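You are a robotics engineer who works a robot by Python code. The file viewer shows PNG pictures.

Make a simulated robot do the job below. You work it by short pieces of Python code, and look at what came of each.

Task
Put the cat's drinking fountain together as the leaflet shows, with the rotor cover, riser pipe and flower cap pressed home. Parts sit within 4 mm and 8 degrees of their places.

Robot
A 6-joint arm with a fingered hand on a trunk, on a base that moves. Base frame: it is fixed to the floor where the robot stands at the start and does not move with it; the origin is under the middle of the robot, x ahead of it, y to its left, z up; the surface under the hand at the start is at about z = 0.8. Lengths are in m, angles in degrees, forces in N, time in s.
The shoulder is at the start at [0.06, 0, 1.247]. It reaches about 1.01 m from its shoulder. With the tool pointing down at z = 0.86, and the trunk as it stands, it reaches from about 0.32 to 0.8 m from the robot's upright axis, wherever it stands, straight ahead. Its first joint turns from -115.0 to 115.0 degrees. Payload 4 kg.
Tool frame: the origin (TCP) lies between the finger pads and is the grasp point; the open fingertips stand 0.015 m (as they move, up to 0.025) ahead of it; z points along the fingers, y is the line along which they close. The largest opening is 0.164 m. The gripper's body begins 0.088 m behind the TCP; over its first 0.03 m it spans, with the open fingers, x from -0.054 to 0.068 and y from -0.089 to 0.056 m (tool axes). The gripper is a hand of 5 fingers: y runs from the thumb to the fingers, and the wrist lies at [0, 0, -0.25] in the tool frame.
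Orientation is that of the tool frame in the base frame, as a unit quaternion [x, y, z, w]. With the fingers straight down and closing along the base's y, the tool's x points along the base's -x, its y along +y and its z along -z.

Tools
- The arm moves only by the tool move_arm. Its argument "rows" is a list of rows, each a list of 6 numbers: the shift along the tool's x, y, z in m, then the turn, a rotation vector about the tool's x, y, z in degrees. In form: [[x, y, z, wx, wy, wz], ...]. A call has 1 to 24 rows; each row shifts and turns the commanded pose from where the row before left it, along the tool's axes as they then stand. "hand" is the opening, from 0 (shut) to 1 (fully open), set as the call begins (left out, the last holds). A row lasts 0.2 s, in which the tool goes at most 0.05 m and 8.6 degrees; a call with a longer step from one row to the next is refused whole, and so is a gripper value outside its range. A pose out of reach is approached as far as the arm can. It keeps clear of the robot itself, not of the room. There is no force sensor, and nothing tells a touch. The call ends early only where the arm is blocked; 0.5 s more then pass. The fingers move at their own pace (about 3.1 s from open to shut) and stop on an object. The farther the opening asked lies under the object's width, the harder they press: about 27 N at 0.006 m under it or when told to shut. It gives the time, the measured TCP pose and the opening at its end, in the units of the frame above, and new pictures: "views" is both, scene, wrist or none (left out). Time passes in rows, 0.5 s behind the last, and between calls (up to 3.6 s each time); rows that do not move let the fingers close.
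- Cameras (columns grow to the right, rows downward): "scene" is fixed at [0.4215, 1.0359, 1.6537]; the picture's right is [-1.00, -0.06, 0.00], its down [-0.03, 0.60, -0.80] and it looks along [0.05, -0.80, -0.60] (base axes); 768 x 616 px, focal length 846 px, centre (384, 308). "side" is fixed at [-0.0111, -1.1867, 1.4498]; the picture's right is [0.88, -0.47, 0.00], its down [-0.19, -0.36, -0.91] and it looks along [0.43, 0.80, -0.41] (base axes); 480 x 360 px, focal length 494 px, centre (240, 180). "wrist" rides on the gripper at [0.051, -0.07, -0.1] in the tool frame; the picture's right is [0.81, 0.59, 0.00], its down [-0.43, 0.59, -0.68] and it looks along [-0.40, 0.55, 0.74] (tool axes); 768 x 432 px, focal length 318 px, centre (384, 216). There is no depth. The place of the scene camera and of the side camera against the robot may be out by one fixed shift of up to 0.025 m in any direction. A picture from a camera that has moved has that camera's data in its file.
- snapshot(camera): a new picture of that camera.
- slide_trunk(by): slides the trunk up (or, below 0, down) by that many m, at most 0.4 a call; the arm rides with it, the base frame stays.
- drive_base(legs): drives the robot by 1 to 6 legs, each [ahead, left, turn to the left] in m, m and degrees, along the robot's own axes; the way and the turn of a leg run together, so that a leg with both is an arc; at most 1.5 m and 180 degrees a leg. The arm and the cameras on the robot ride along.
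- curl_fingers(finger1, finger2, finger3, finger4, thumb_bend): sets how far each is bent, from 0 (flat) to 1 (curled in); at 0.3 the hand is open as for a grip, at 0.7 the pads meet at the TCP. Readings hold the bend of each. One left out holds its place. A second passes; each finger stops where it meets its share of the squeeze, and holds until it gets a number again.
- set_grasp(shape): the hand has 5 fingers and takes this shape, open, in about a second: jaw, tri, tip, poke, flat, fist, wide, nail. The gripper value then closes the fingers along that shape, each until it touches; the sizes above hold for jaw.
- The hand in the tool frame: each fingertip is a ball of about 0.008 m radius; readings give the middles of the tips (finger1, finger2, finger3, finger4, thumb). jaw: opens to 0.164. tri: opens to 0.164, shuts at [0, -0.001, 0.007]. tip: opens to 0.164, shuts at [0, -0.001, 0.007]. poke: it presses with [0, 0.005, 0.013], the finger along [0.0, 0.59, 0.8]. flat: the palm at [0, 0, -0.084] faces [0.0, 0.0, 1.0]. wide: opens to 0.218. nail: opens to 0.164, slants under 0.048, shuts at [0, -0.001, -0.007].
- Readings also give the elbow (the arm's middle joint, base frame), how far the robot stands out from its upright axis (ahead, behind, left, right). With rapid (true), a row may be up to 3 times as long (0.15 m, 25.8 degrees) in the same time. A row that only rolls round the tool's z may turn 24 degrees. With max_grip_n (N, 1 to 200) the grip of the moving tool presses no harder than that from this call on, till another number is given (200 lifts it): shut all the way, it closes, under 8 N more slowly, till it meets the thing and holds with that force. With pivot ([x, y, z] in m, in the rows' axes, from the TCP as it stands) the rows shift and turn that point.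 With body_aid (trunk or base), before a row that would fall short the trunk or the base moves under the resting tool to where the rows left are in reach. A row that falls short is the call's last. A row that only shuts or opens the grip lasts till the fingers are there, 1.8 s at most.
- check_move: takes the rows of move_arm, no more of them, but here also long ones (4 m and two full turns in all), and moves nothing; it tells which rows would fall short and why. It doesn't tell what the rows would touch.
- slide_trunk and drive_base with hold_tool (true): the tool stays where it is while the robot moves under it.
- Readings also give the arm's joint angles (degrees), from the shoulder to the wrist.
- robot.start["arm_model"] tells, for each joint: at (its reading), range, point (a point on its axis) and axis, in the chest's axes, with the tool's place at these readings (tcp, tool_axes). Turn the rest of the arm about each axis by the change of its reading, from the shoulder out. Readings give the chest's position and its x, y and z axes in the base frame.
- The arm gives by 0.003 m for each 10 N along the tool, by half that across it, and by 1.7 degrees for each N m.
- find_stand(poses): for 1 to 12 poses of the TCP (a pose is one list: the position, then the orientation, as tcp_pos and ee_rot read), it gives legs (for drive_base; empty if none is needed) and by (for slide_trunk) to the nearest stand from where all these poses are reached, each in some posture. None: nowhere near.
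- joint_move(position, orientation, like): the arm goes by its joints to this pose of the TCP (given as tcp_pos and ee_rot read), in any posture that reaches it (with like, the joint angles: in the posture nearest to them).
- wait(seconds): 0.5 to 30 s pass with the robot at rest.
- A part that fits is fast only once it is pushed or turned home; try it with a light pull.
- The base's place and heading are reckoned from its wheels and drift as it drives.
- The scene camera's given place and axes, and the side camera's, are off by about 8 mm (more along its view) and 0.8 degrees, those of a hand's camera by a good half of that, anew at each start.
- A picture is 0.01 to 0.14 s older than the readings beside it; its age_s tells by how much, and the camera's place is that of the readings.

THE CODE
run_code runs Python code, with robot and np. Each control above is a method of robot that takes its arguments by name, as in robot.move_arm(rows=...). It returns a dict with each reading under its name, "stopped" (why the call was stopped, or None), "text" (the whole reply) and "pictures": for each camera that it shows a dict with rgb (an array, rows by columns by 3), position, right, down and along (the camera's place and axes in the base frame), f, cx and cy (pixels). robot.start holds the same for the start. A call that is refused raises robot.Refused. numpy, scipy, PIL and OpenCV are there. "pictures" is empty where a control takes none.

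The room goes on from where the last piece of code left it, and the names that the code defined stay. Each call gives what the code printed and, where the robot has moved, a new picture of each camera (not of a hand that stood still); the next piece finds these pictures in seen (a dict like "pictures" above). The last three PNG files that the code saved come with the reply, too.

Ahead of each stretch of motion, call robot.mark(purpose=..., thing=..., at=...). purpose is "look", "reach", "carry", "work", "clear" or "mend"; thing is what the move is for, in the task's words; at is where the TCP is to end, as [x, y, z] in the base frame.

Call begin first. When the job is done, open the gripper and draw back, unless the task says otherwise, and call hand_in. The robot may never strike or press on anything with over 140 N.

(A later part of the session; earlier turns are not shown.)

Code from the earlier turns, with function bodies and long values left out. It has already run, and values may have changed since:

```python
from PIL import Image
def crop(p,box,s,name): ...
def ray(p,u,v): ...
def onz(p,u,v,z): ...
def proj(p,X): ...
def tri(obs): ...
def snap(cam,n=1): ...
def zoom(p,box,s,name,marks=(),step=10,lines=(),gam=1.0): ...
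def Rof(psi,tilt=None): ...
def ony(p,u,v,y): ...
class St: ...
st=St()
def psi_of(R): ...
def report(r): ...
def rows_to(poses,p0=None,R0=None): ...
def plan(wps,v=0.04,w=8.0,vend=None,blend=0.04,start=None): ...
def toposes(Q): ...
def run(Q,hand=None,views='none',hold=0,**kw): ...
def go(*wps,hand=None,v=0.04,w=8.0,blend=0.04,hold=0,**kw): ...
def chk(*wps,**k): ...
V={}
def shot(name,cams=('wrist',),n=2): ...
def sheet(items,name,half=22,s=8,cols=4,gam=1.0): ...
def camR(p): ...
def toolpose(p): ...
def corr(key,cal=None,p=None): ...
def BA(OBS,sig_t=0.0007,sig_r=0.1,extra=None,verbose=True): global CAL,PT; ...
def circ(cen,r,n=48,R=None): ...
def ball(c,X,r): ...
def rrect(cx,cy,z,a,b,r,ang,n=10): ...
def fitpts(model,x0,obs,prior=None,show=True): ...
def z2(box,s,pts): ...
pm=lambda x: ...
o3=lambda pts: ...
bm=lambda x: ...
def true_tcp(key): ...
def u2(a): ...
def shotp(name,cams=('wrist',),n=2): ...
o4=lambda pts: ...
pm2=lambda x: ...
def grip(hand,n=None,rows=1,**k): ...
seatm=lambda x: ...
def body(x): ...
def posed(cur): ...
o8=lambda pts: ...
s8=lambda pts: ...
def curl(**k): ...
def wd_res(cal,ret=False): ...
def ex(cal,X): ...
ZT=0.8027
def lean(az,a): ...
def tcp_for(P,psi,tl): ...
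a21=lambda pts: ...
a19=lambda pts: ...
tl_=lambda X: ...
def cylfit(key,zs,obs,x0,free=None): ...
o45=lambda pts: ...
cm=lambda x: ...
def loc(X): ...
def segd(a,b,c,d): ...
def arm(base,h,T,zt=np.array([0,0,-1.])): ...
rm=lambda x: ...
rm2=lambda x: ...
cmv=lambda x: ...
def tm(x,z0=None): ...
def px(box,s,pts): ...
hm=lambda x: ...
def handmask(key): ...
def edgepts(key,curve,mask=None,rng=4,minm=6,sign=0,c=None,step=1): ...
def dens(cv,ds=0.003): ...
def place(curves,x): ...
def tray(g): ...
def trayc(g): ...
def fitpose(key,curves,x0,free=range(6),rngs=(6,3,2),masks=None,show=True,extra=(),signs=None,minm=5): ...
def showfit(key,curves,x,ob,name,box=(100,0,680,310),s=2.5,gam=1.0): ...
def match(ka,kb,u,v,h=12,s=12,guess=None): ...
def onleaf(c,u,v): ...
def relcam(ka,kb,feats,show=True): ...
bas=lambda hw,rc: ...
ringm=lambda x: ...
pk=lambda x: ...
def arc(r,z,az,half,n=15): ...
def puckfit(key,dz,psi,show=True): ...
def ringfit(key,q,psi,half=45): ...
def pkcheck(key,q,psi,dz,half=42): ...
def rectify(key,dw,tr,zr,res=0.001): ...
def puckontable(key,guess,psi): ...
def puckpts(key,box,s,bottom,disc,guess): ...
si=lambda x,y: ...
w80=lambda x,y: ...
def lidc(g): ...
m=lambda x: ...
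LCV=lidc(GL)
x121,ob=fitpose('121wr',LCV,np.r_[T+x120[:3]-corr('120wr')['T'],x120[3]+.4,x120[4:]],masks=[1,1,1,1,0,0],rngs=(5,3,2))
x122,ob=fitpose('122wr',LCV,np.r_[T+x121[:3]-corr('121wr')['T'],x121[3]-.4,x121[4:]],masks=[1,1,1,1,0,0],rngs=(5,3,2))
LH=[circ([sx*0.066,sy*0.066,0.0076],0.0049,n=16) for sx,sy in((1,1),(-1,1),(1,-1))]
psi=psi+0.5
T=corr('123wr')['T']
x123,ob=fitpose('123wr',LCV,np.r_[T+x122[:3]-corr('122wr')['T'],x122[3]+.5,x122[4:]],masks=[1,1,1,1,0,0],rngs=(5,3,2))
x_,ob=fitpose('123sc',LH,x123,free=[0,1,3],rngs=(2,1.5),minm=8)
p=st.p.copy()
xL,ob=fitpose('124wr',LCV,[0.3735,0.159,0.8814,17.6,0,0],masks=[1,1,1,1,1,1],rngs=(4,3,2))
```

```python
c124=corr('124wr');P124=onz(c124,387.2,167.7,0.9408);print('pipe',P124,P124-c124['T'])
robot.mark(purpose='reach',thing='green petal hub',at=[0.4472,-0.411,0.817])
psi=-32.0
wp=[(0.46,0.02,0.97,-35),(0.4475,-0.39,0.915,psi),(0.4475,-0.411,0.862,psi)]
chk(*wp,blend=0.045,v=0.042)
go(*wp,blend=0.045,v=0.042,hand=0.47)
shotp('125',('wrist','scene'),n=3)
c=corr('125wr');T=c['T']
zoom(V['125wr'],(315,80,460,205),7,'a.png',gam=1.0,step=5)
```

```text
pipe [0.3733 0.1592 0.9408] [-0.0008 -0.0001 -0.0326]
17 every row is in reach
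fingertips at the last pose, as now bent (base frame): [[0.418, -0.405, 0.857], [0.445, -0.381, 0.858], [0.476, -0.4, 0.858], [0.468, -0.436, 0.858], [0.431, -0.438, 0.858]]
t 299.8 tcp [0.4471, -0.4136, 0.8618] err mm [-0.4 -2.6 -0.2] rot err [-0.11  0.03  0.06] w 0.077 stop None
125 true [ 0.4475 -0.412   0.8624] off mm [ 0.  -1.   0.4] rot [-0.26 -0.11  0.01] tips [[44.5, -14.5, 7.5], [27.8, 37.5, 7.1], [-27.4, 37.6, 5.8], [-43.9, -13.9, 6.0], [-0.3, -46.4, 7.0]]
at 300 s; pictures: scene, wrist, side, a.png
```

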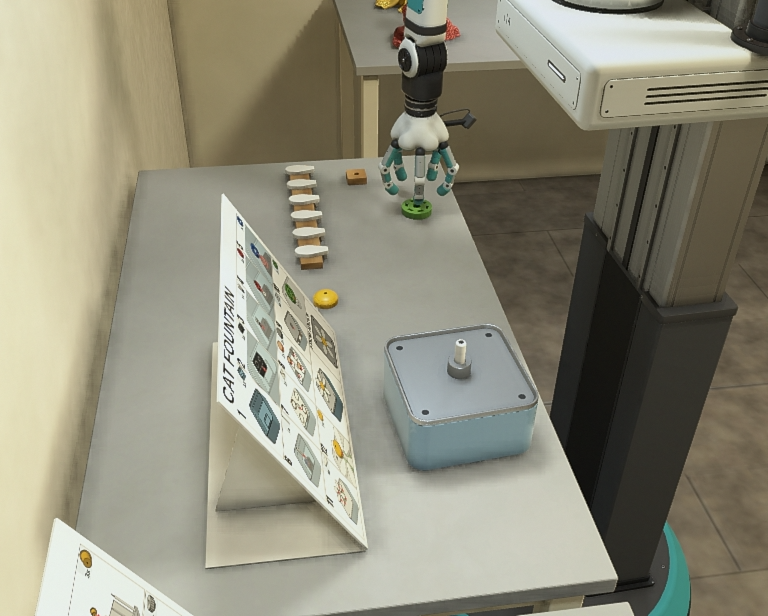

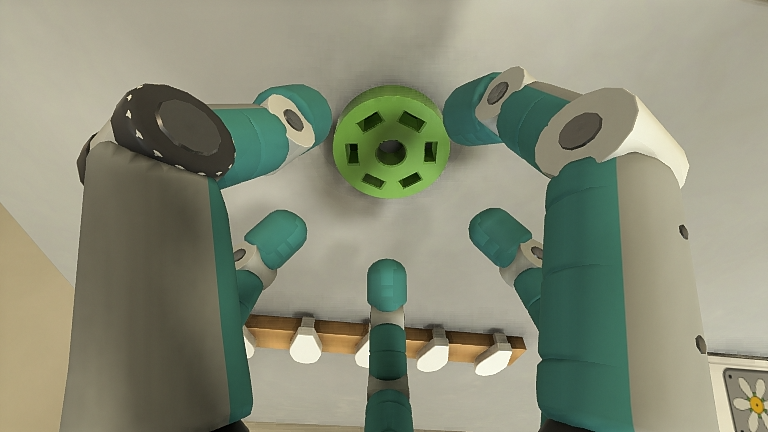

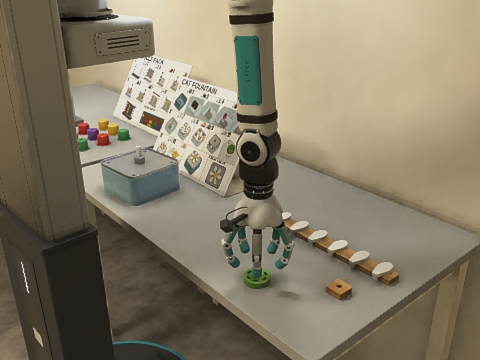

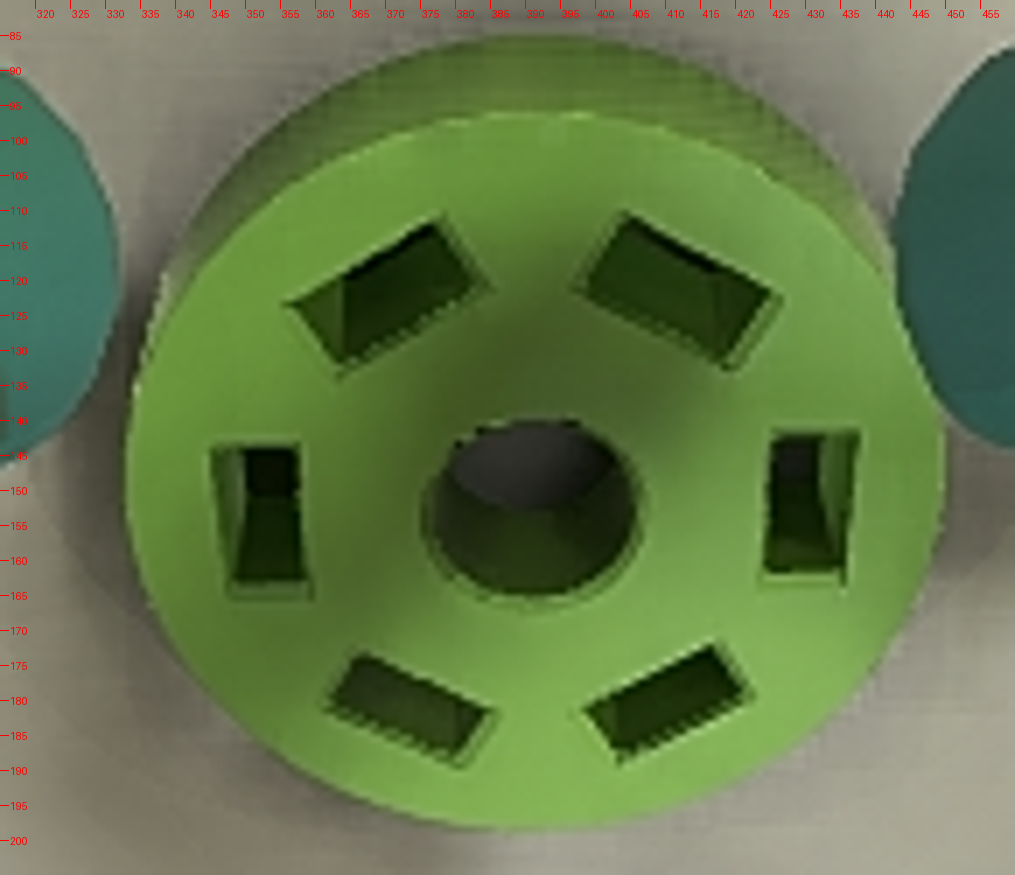

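```python
def rect(r,az,a,b,z,n=6):
    er=u2(az);et=u2(az+90);P=[r*er+sx*a*er+sy*b*et for sx,sy in((1,1),(-1,1),(-1,-1),(1,-1),(1,1))]
    Q=np.concatenate([np.linspace(P[i],P[i+1],n,endpoint=False) for i in range(4)]+[P[:1]]);return np.c_[Q,np.full(len(Q),z)]
def hubc(g):
    R_,h,rs,a,b,rh=g
    return [circ([0,0,0],R_),circ([0,0,h],R_),circ([0,0,h],rh)]+[rect(rs,60*k,a,b,h) for k in range(6)]
bb=(315,80)
cor=[[(283,303),(443,213),(493,288),(340,381)],[(624,209),(783,296),(730,374),(571,289)],[(766,429),(861,428),(846,586),(757,587)],[(581,708),(718,641),(757,700),(620,768)],[(361,651),(497,711),(461,770),(322,708)],[(209,445),(301,442),(314,600),(227,601)]]
for cr in cor:
    Pp=np.array([onz(c,*uv,ZT+0.0118) for uv in px(bb,7,cr)]);m_=Pp.mean(0)
    print(np.round(m_,4),np.round([np.linalg.norm(Pp[i]-Pp[(i+1)%4])*1000 for i in range(4)],1))
cen=np.array([np.mean([onz(c,*uv,ZT+0.0118) for uv in px(bb,7,cr)],0) for cr in cor]);C0=cen.mean(0);dd=cen-C0
ang=np.degrees(np.arctan2(dd[:,1],dd[:,0]));print(C0,np.hypot(dd[:,0],dd[:,1]),ang%60, (C0-T)*1000)
ob=[('125wr',0,px(bb,7,[(530,34),(380,60),(260,135),(700,70),(810,160)])),('125wr',1,px(bb,7,[(540,111),(380,140),(230,240),(127,480),(190,670),(360,800),(530,832),(720,790),(880,650),(946,470),(850,240),(720,152)])),('125wr',2,px(bb,7,[(533,418),(420,510),(533,607),(648,510)]))]
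m=lambda x:place(hubc([x[2],x[3],0.0204,0.0035,0.0067,x[4]]),np.array([x[0],x[1],ZT,0,0,0]))
xg=fitpts(m,[C0[0],C0[1],0.0306,0.0118,0.008],ob)
print('inner slot',np.round([np.linalg.norm(onz(c,*a_,ZT+0.011)-onz(c,*b_,ZT+0.011))*1000 for a_,b_ in [px(bb,7,[(236,580),(305,579)]),px(bb,7,[(765,572),(838,572)]),px(bb,7,[(340,365),(475,285)]),px(bb,7,[(585,285),(720,358)])]],1))
```

```text
[ 0.4353 -0.4254  0.8145] [12.8  6.3 12.9  7. ]
[ 0.4277 -0.4072  0.8145] [12.8  6.7 13.   6.6]
[ 0.4397 -0.391   0.8145] [ 6.8 13.4  6.7 13.4]
[ 0.4596 -0.393   0.8145] [12.2  6.6 12.6  6.9]
[ 0.4677 -0.4118  0.8145] [12.   6.6 12.6  6.4]
[ 0.4558 -0.4279  0.8145] [ 6.7 13.5  6.6 13.4]
[ 0.4476 -0.4094  0.8145] [0.0202 0.0201 0.02   0.0203 0.0202 0.0202] [52.5368 53.6268 53.5006 53.7515 53.2816 53.6328] [  0.1097   2.6314 -47.9118]
fit [ 0.4468 -0.41    0.0298  0.0134  0.0082] rms 0.6 n 21
inner slot [ 5.3  5.5 11.3 11.1]
at 300 s; pictures: none, as the robot has not moved
```

```python
p=st.p.copy();q=p[:2]+np.array([0.4473,-0.4097])-T[:2]
go((q[0],q[1],0.84,psi),(q[0],q[1],0.8172,psi),v=0.016,blend=0.005)
shotp('126',n=3)
r=grip(0.0,10)
robot.mark(purpose='carry',thing='green petal hub',at=[0.3735,0.159,0.924])
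go((q[0],q[1],0.85,psi),v=0.02)
shotp('127',('wrist',),n=3)
HC=hubc([0.030,0.012,0.0202,0.0033,0.0065,0.0082])[1:]
x126,ob=fitpose('126wr',HC,[0.4473,-0.4097,ZT,53.4,0,0],masks=[0]*8,rngs=(4,2.5,1.5),free=[0,1,2,3])
showfit('126wr',HC,x126,ob,'a.png',box=(300,130,480,280),s=5);print((x126[:3]-corr('126wr')['T'])*1000)
x127,ob=fitpose('127wr',HC,x126+np.r_[corr('127wr')['T']-corr('126wr')['T'],0,0,0],masks=[0]*8,rngs=(4,2.5,1.5))
showfit('127wr',HC,x127,ob,'b.png',box=(300,130,480,280),s=5);print((x127[:3]-corr('127wr')['T'])*1000)
```

```text
t 301.3 tcp [0.4484, -0.4099, 0.8183] err mm [ 1.1 -1.2  1.1] rot err [-0.11  0.03  0.06] w 0.077 stop None
126 true [ 0.4474 -0.4102  0.8191] off mm [ 0.1 -1.6  1.9] rot [-0.25 -0.04 -0.01] tips [[44.5, -14.5, 7.5], [27.8, 37.5, 7.1], [-27.4, 37.6, 5.8], [-43.9, -13.9, 6.0], [-0.3, -46.4, 7.0]]
t 302.8 tcp [0.4485, -0.4101, 0.8183] err mm [ 1.2 -1.4  1.1] rot err [-0.11  0.03  0.06] w 0.0548 stop None
tips [[32.8, -9.9, 6.5], [21.2, 29.2, 6.0], [-21.2, 30.3, 6.1], [-34.3, -11.0, 5.7], [0.7, -33.9, 5.7]] [0.57, 0.57, 0.56, 0.57, 0.57]
t 304.1 tcp [0.4478, -0.4099, 0.8509] err mm [ 0.5 -1.2  0.9] rot err [-0.25 -0.05  0.06] w 0.0542 stop None
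127 true [ 0.4478 -0.4111  0.8498] off mm [ 0.5 -2.5 -0.2] rot [-0.21 -0.04 -0.07] tips [[32.1, -10.9, 5.9], [21.2, 29.2, 6.0], [-20.8, 28.1, 5.6], [-34.3, -11.0, 5.7], [-1.3, -34.4, 7.7]]
126wr pose [ 0.4475 -0.4114  0.8032 52.681   0.      0.    ] n [45, 40, 18, 22, 24, 13, 17, 19]
[  0.1129  -1.1404 -15.9112]
127wr pose [ 0.4491 -0.4106  0.8347 51.5066  0.956   0.0566] n [35, 27, 18, 18, 2, 8, 17, 18]
[  1.3592   0.5563 -15.1538]
at 304 s; pictures: scene, wrist, side, a.png, b.png
```

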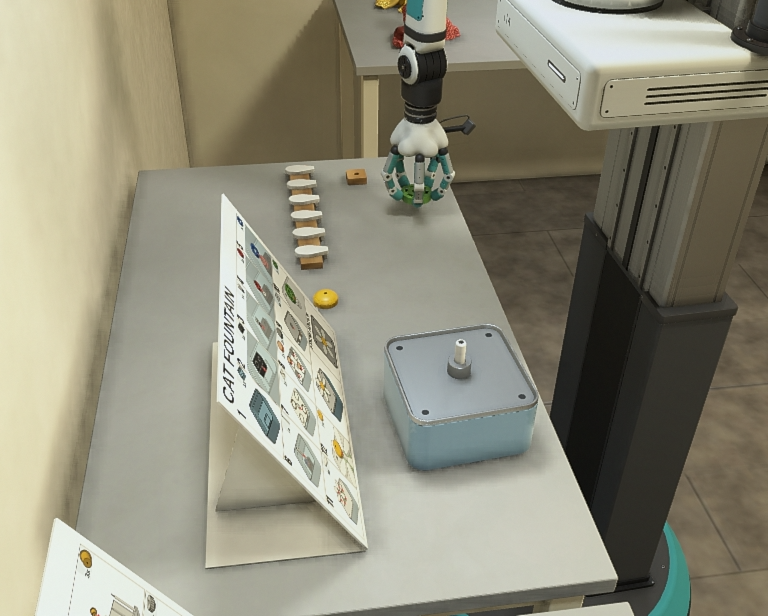

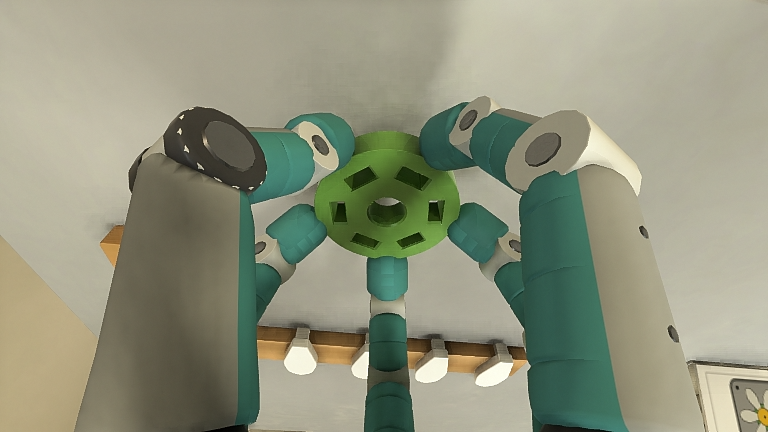

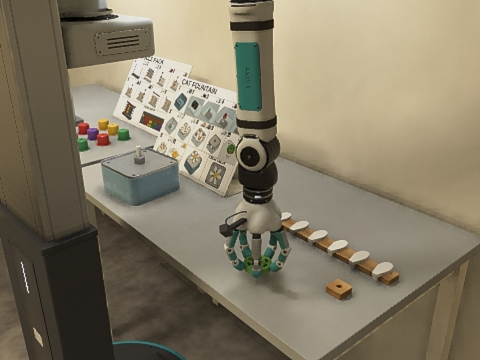

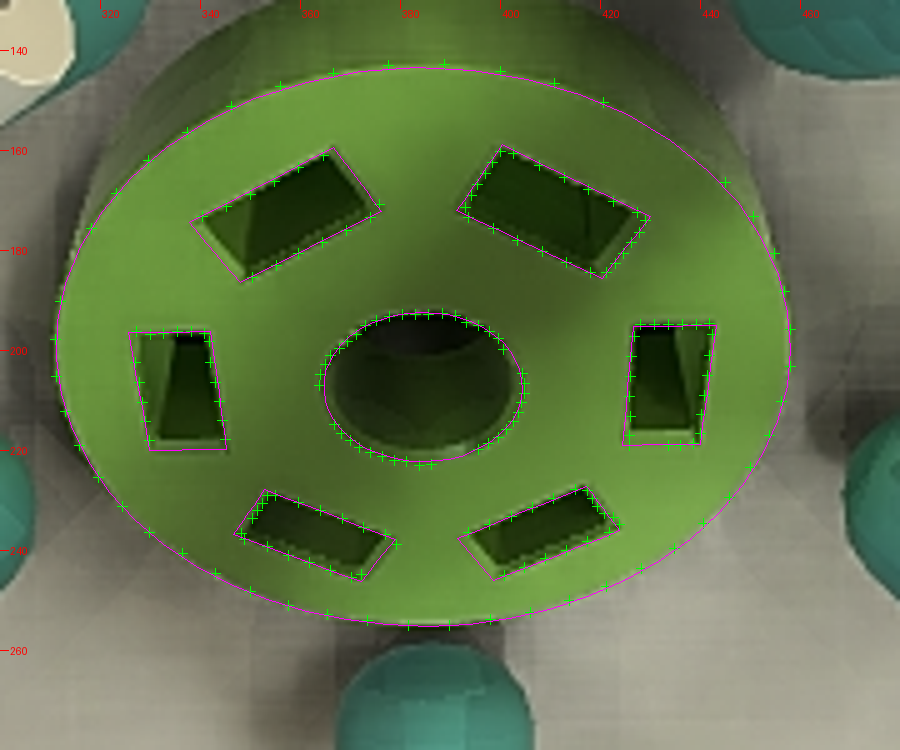

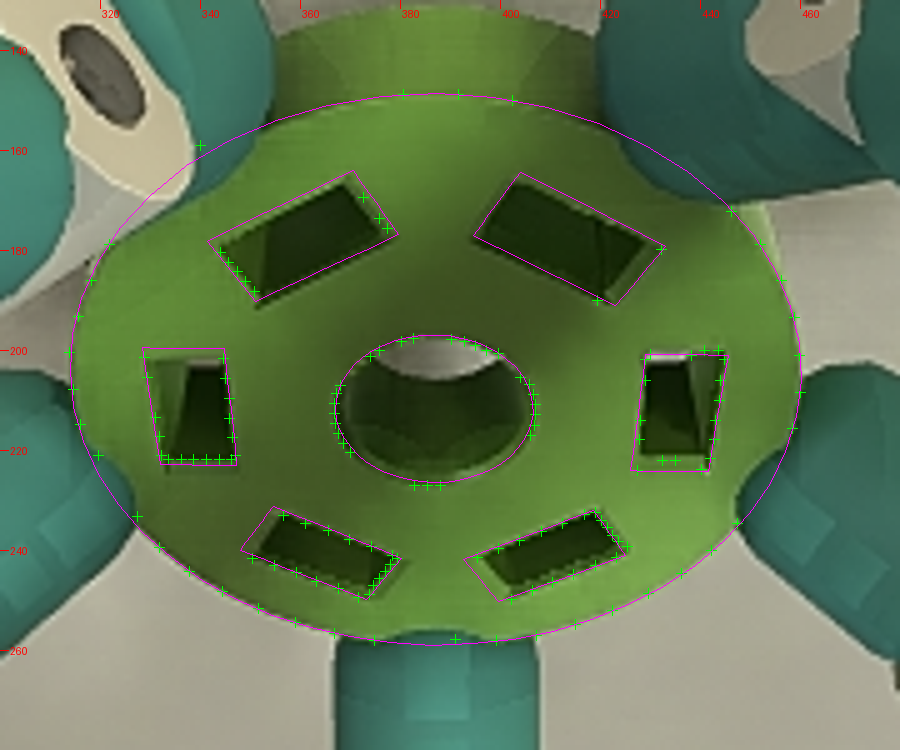

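```python
x127,ob=fitpose('127wr',HC,np.r_[x127[:3]+[0.0008,0,0],52.8,0,0],masks=[0]*8,rngs=(2.5,2,1.5));o127=x127[:3]-corr('127wr')['T'];print(o127*1000)
showfit('127wr',HC,x127,ob,'b.png',box=(300,130,480,280),s=5)
p=st.p.copy();psi2=psi+47.6-x127[3];q=P124[:2]-o127[:2]+[0.0005,0.001]
wp=[(p[0]+0.005,p[1]+0.02,0.90,psi),(0.46,0.0,0.975,-36),(q[0],q[1],0.978,psi2),(q[0],q[1],0.968,psi2)]
chk(*wp,blend=0.045,v=0.04)
go(*wp,blend=0.045,v=0.04);psi=psi2
shotp('128',('wrist','scene','side'),n=3)
T=corr('128wr')['T']
x128,ob=fitpose('128wr',HC,np.r_[T+o127,47.6,x127[4:]],masks=[0]*8,rngs=(3,2,1.5));print('off',(x128[:3]-T)*1000)
showfit('128wr',HC,x128,ob,'a.png',box=(300,80,480,280),s=5)
F=[(87,196,0.815),(733,258,0.83),(700,328,0.85),(440,352,'L'),(462,345,'L'),(350,350,'L'),(330,385,'L'),(313,385,'L'),(480,390,'L'),(435,387,'L'),(290,340,'L'),(473,297,'L'),(420,294,'L')]
dx=relcam('124wr','128wr',F)
print('hub vs pipe',np.round((x128[:3]+dx[:3]-P124)*1000,1))
```

```text
127wr pose [ 0.4492 -0.4105  0.8349 52.9221  0.2093  0.7615] n [36, 45, 18, 23, 24, 19, 18, 19]
[  1.4461   0.6072 -14.9115]
18 every row is in reach
fingertips at the last pose, as now bent (base frame): [[0.34, 0.17, 0.962], [0.373, 0.195, 0.962], [0.406, 0.169, 0.962], [0.392, 0.13, 0.962], [0.351, 0.132, 0.961]]
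t 308.6 tcp [0.3718, 0.1594, 0.9683] err mm [-0.6 -0.2  0.3] rot err [-0.29 -0.14 -0.02] w 0.0542 stop None
128 true [0.3715 0.1587 0.9688] off mm [-0.9 -0.9  0.8] rot [-0.19 -0.1  -0.05] tips [[32.1, -10.9, 5.9], [20.6, 28.5, 6.3], [-20.8, 28.1, 5.6], [-34.3, -11.0, 5.7], [-1.3, -34.4, 7.7]]
128wr pose [ 0.3731  0.1591  0.9538 47.4878  0.148   0.1247] n [35, 32, 18, 22, 23, 12, 15, 13]
off [  1.6093   0.4677 -14.9522]
n 13 dT mm [-0.05  0.4  -0.08] +- [0.22 0.14 0.28] rot [ 0.   -0.09  0.07] res 0.13
hub vs pipe [-0.3  0.4 12.9]
at 309 s; pictures: scene, wrist, side, b.png, a.png
```

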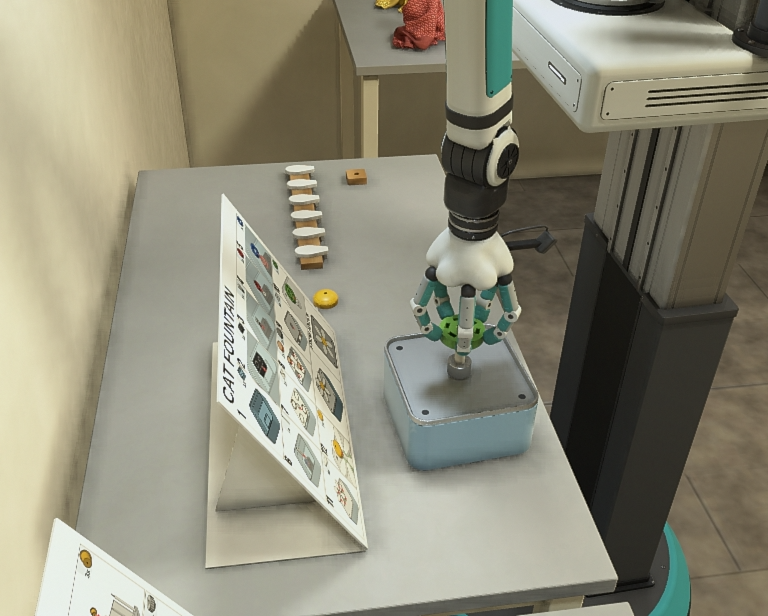

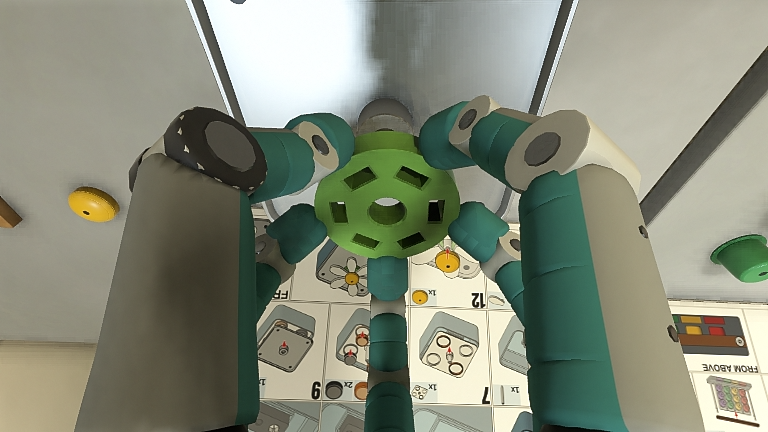

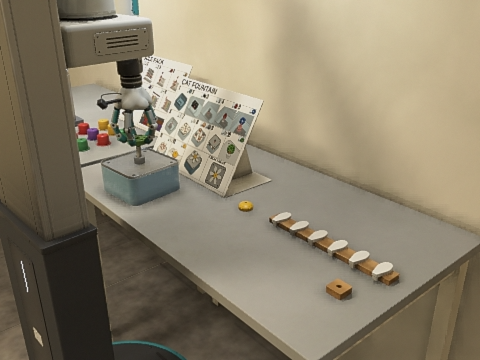

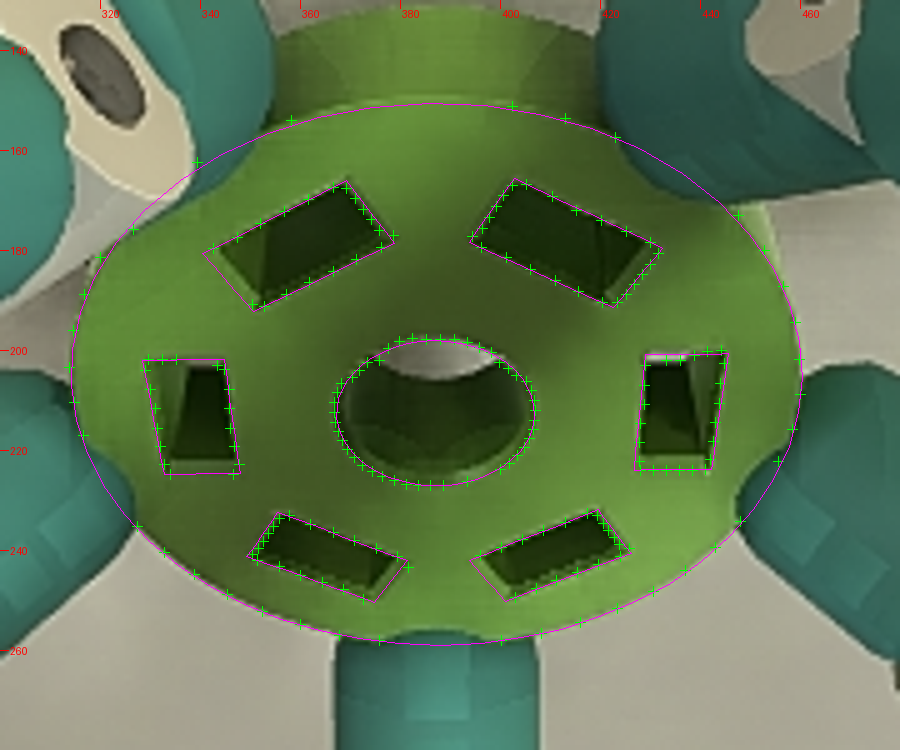

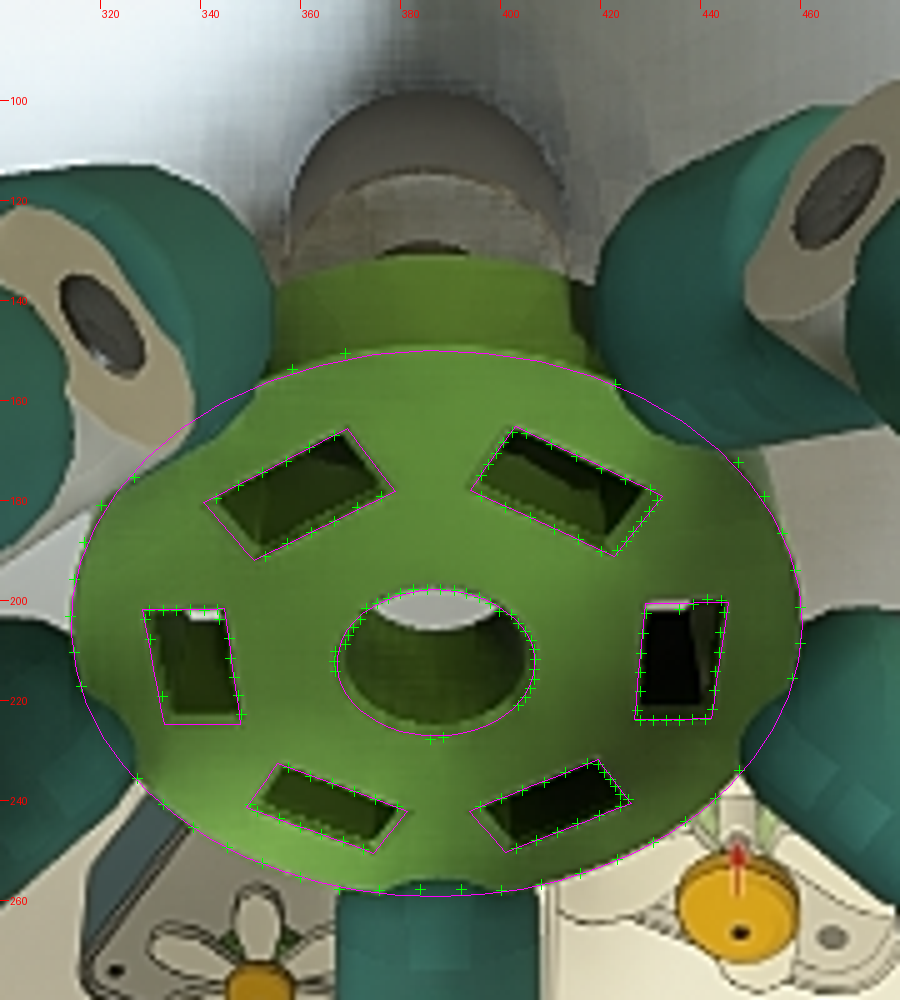

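```python
import inspect
robot.mark(purpose='carry',thing='green hub',at=[0.3726,0.1596,0.923])
go((0.3726,0.1596,0.948,psi),v=0.005)
shot('129',('wrist','scene','side'))
print(corr('129wr')['T'])
x129,ob=fitpose('129wr',HC,np.r_[x128[:2],x128[2]-0.020,x128[3:]],masks=[0]*8)
showfit('129wr',HC,x129,ob,'a.png',box=(250,120,530,330),s=4)
```

```text
t 310.1 tcp [0.3725, 0.1595, 0.9473] err mm [-0.1 -0.1 -0.7] rot err [-0.29 -0.14 -0.02] w 0.0542 stop None
[0.3731 0.1589 0.9491]
129wr pose [ 0.375   0.1595  0.934  48.1225 -0.6887  0.2266] n [38, 22, 18, 17, 18, 19, 16, 19]
at 310 s; pictures: scene, wrist, side, a.png
```

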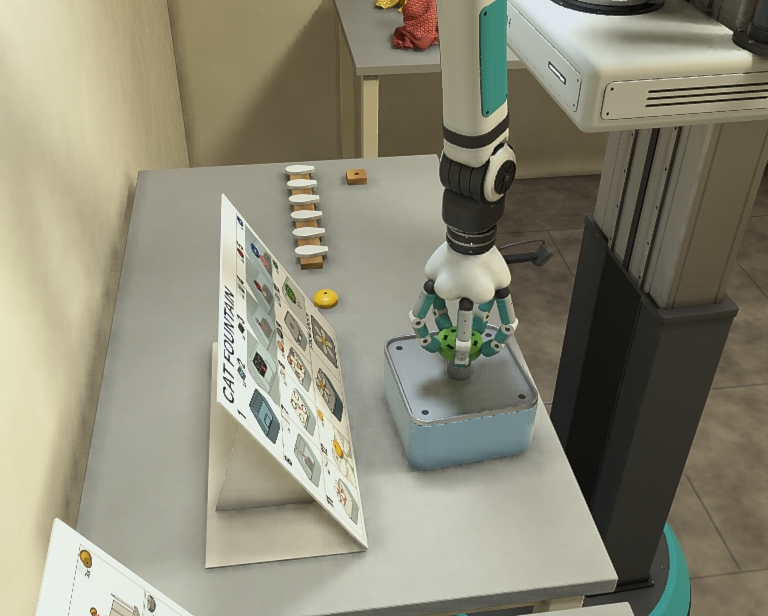

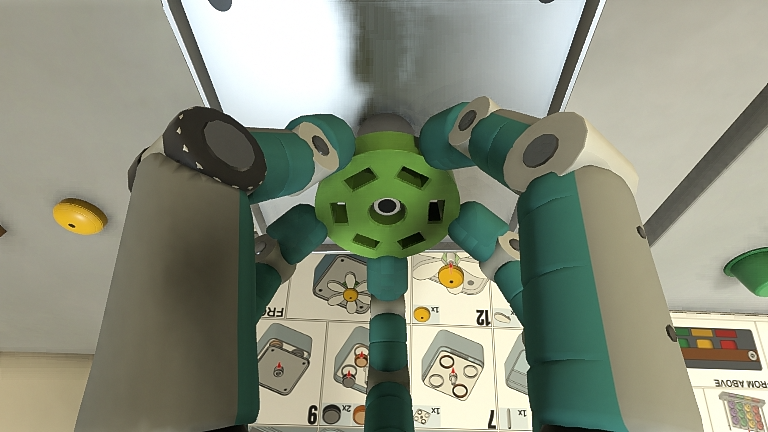

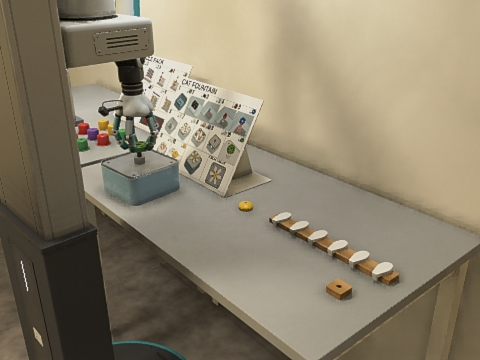

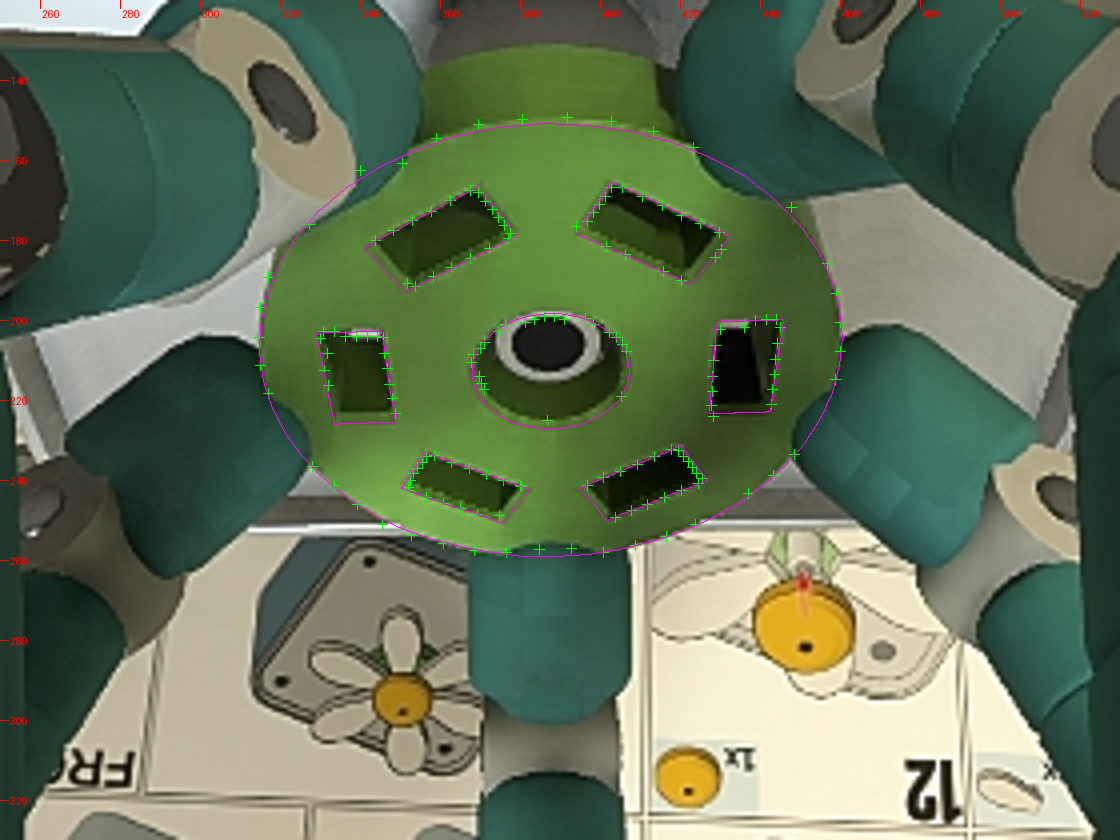

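```python
go((0.3724,0.1596,0.9215,psi),v=0.008)
shot('130',('wrist','scene','side'))
print(corr('130wr')['T'])
x130,ob=fitpose('130wr',HC,np.r_[x129[:2],x129[2]-0.026,x129[3:]],masks=[0]*8)
showfit('130wr',HC,x130,ob,'a.png',box=(250,120,530,330),s=4)
zoom(V['130si'],(90,110,190,210),9,'b.png')
zoom(V['130sc'],(400,310,520,430),8,'c.png')
```

```text
t 311.4 tcp [0.3718, 0.1598, 0.9251] err mm [-0.6  0.2  3.6] rot err [-0.18 -0.18 -0.02] w 0.0547 stop None
[0.3723 0.1589 0.9261]
130wr pose [ 0.3743  0.1596  0.9116 47.9556  0.1109  0.4101] n [37, 30, 23, 24, 17, 16, 21, 19]
at 311 s; pictures: scene, wrist, side, a.png, b.png, c.png
```

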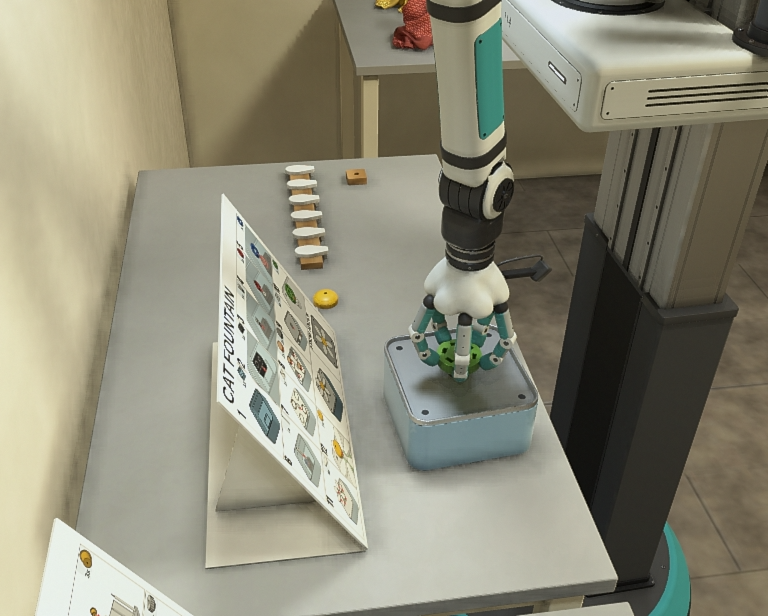

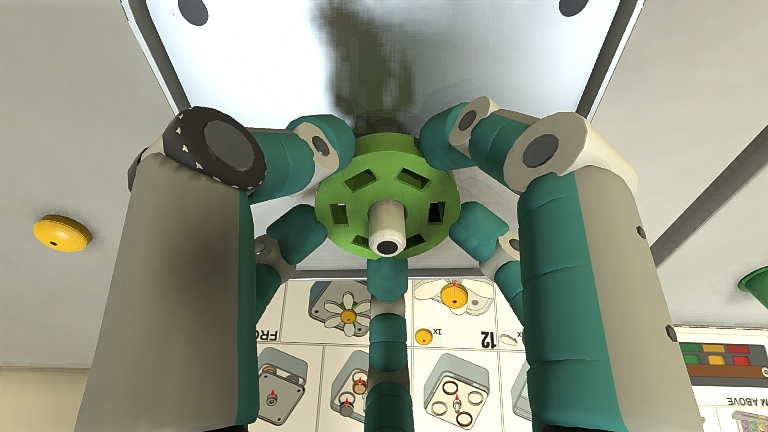

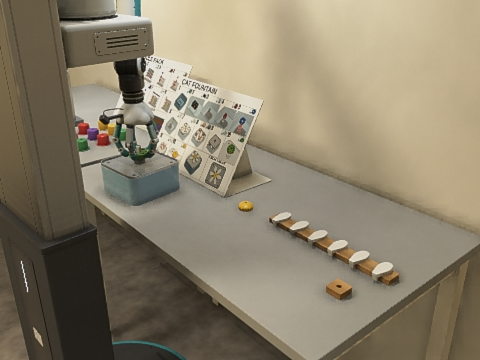

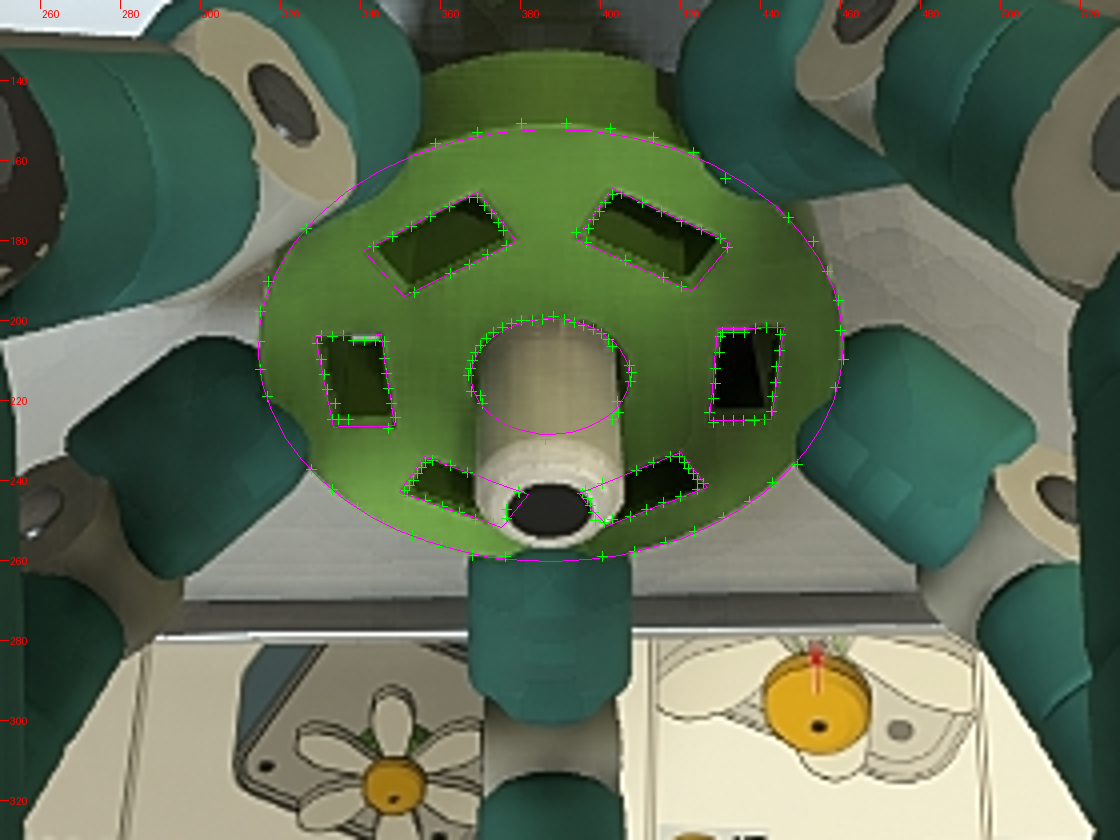

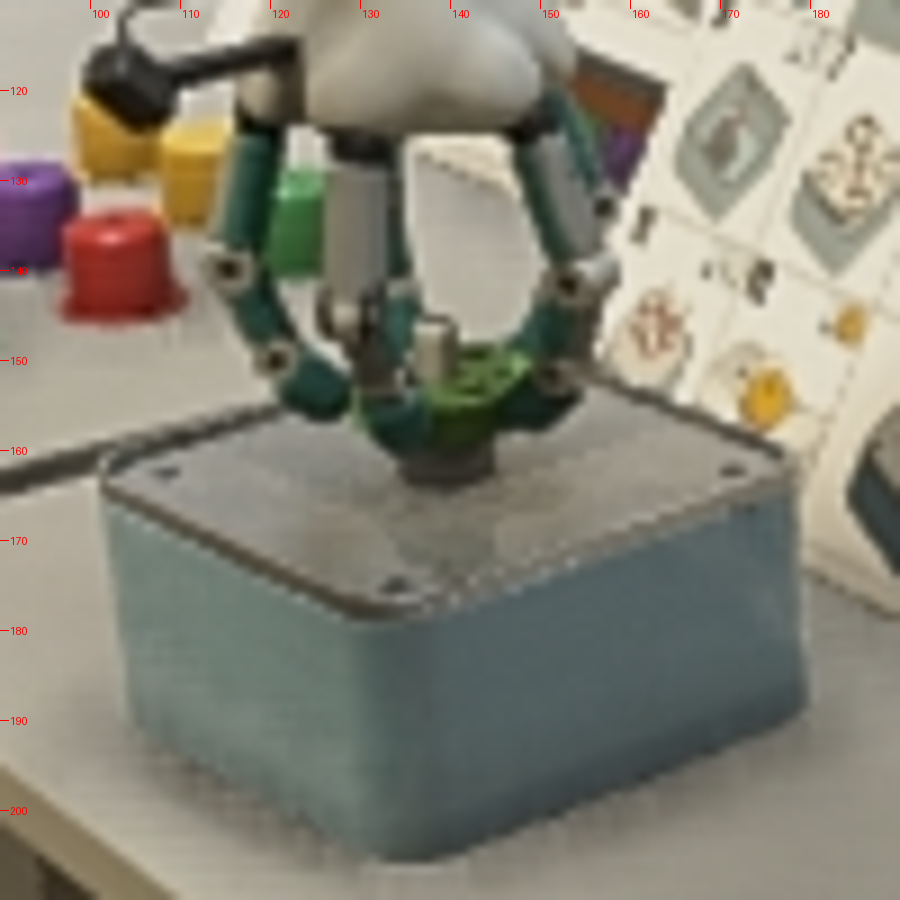

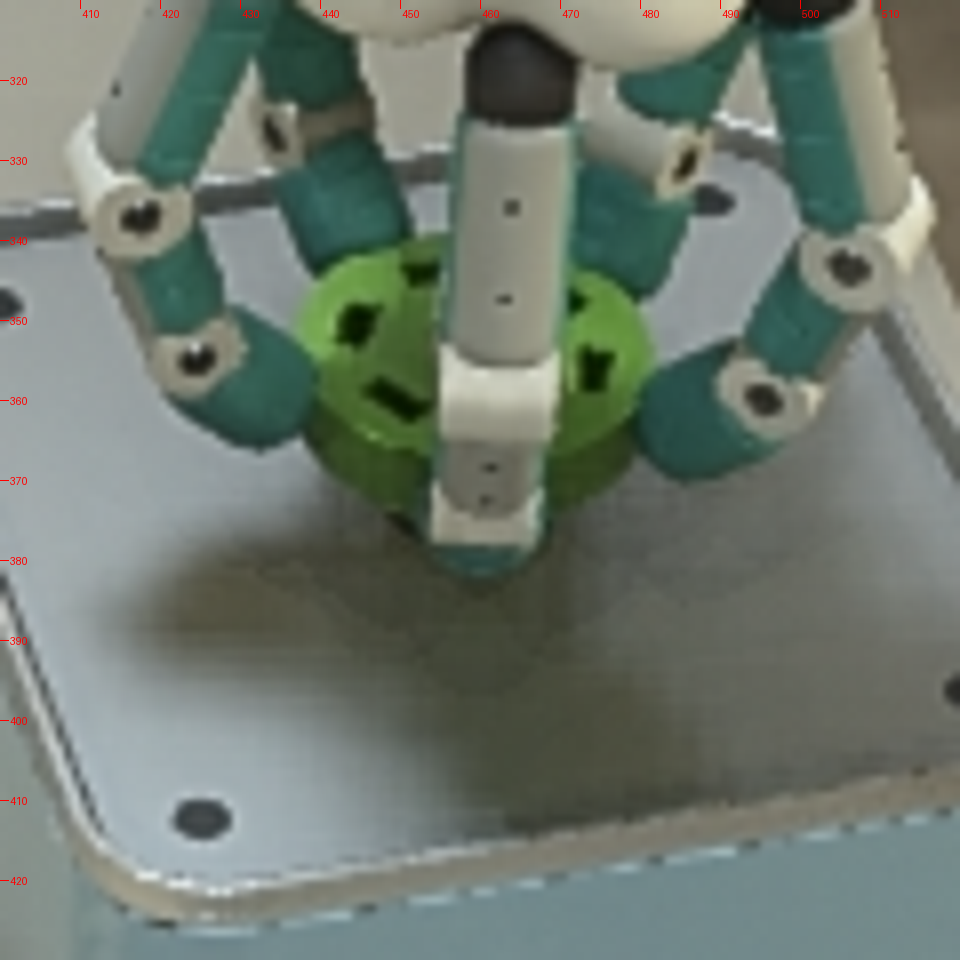

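```python
for k in ['69wr','70wr','72wr','81wr','84wr','125wr','127wr']:
    c=corr(k);print(k,np.round(c['position'],3),np.round(proj(c,[[0.62,-0.23,0.825],[0.645,-0.39,0.825],[0.67,-0.55,0.825]]),0).tolist())
ims=[Image.fromarray(V[k]['rgb']) for k in ['69wr','70wr','72wr','81wr','84wr','125wr']]
S=Image.new('RGB',(768*2,432*3))
for i,im in enumerate(ims):S.paste(im,((i%2)*768,(i//2)*432))
S.save('a.png')
zoom(V['130sc'],(270,155,380,315),7,'b.png')
zoom(V['130si'],(230,190,410,310),7,'c.png')
```

```text
69wr [ 0.493 -0.557  1.04 ] [[668.0, 230.0], [508.0, 212.0], [330.0, 191.0]]
70wr [ 0.494 -0.555  0.97 ] [[722.0, 291.0], [533.0, 273.0], [314.0, 252.0]]
72wr [ 0.493 -0.556  1.011] [[688.0, 253.0], [517.0, 234.0], [324.0, 214.0]]
81wr [ 0.357 -0.234  0.95 ] [[294.0, 336.0], [82.0, 321.0], [-161.0, 305.0]]
84wr [ 0.356 -0.232  0.945] [[289.0, 342.0], [73.0, 328.0], [-174.0, 311.0]]
125wr [ 0.367 -0.445  0.957] [[493.0, 360.0], [327.0, 343.0], [131.0, 322.0]]
127wr [ 0.367 -0.444  0.945] [[496.0, 374.0], [325.0, 357.0], [121.0, 337.0]]
at 311 s; pictures: a.png, b.png, c.png
```

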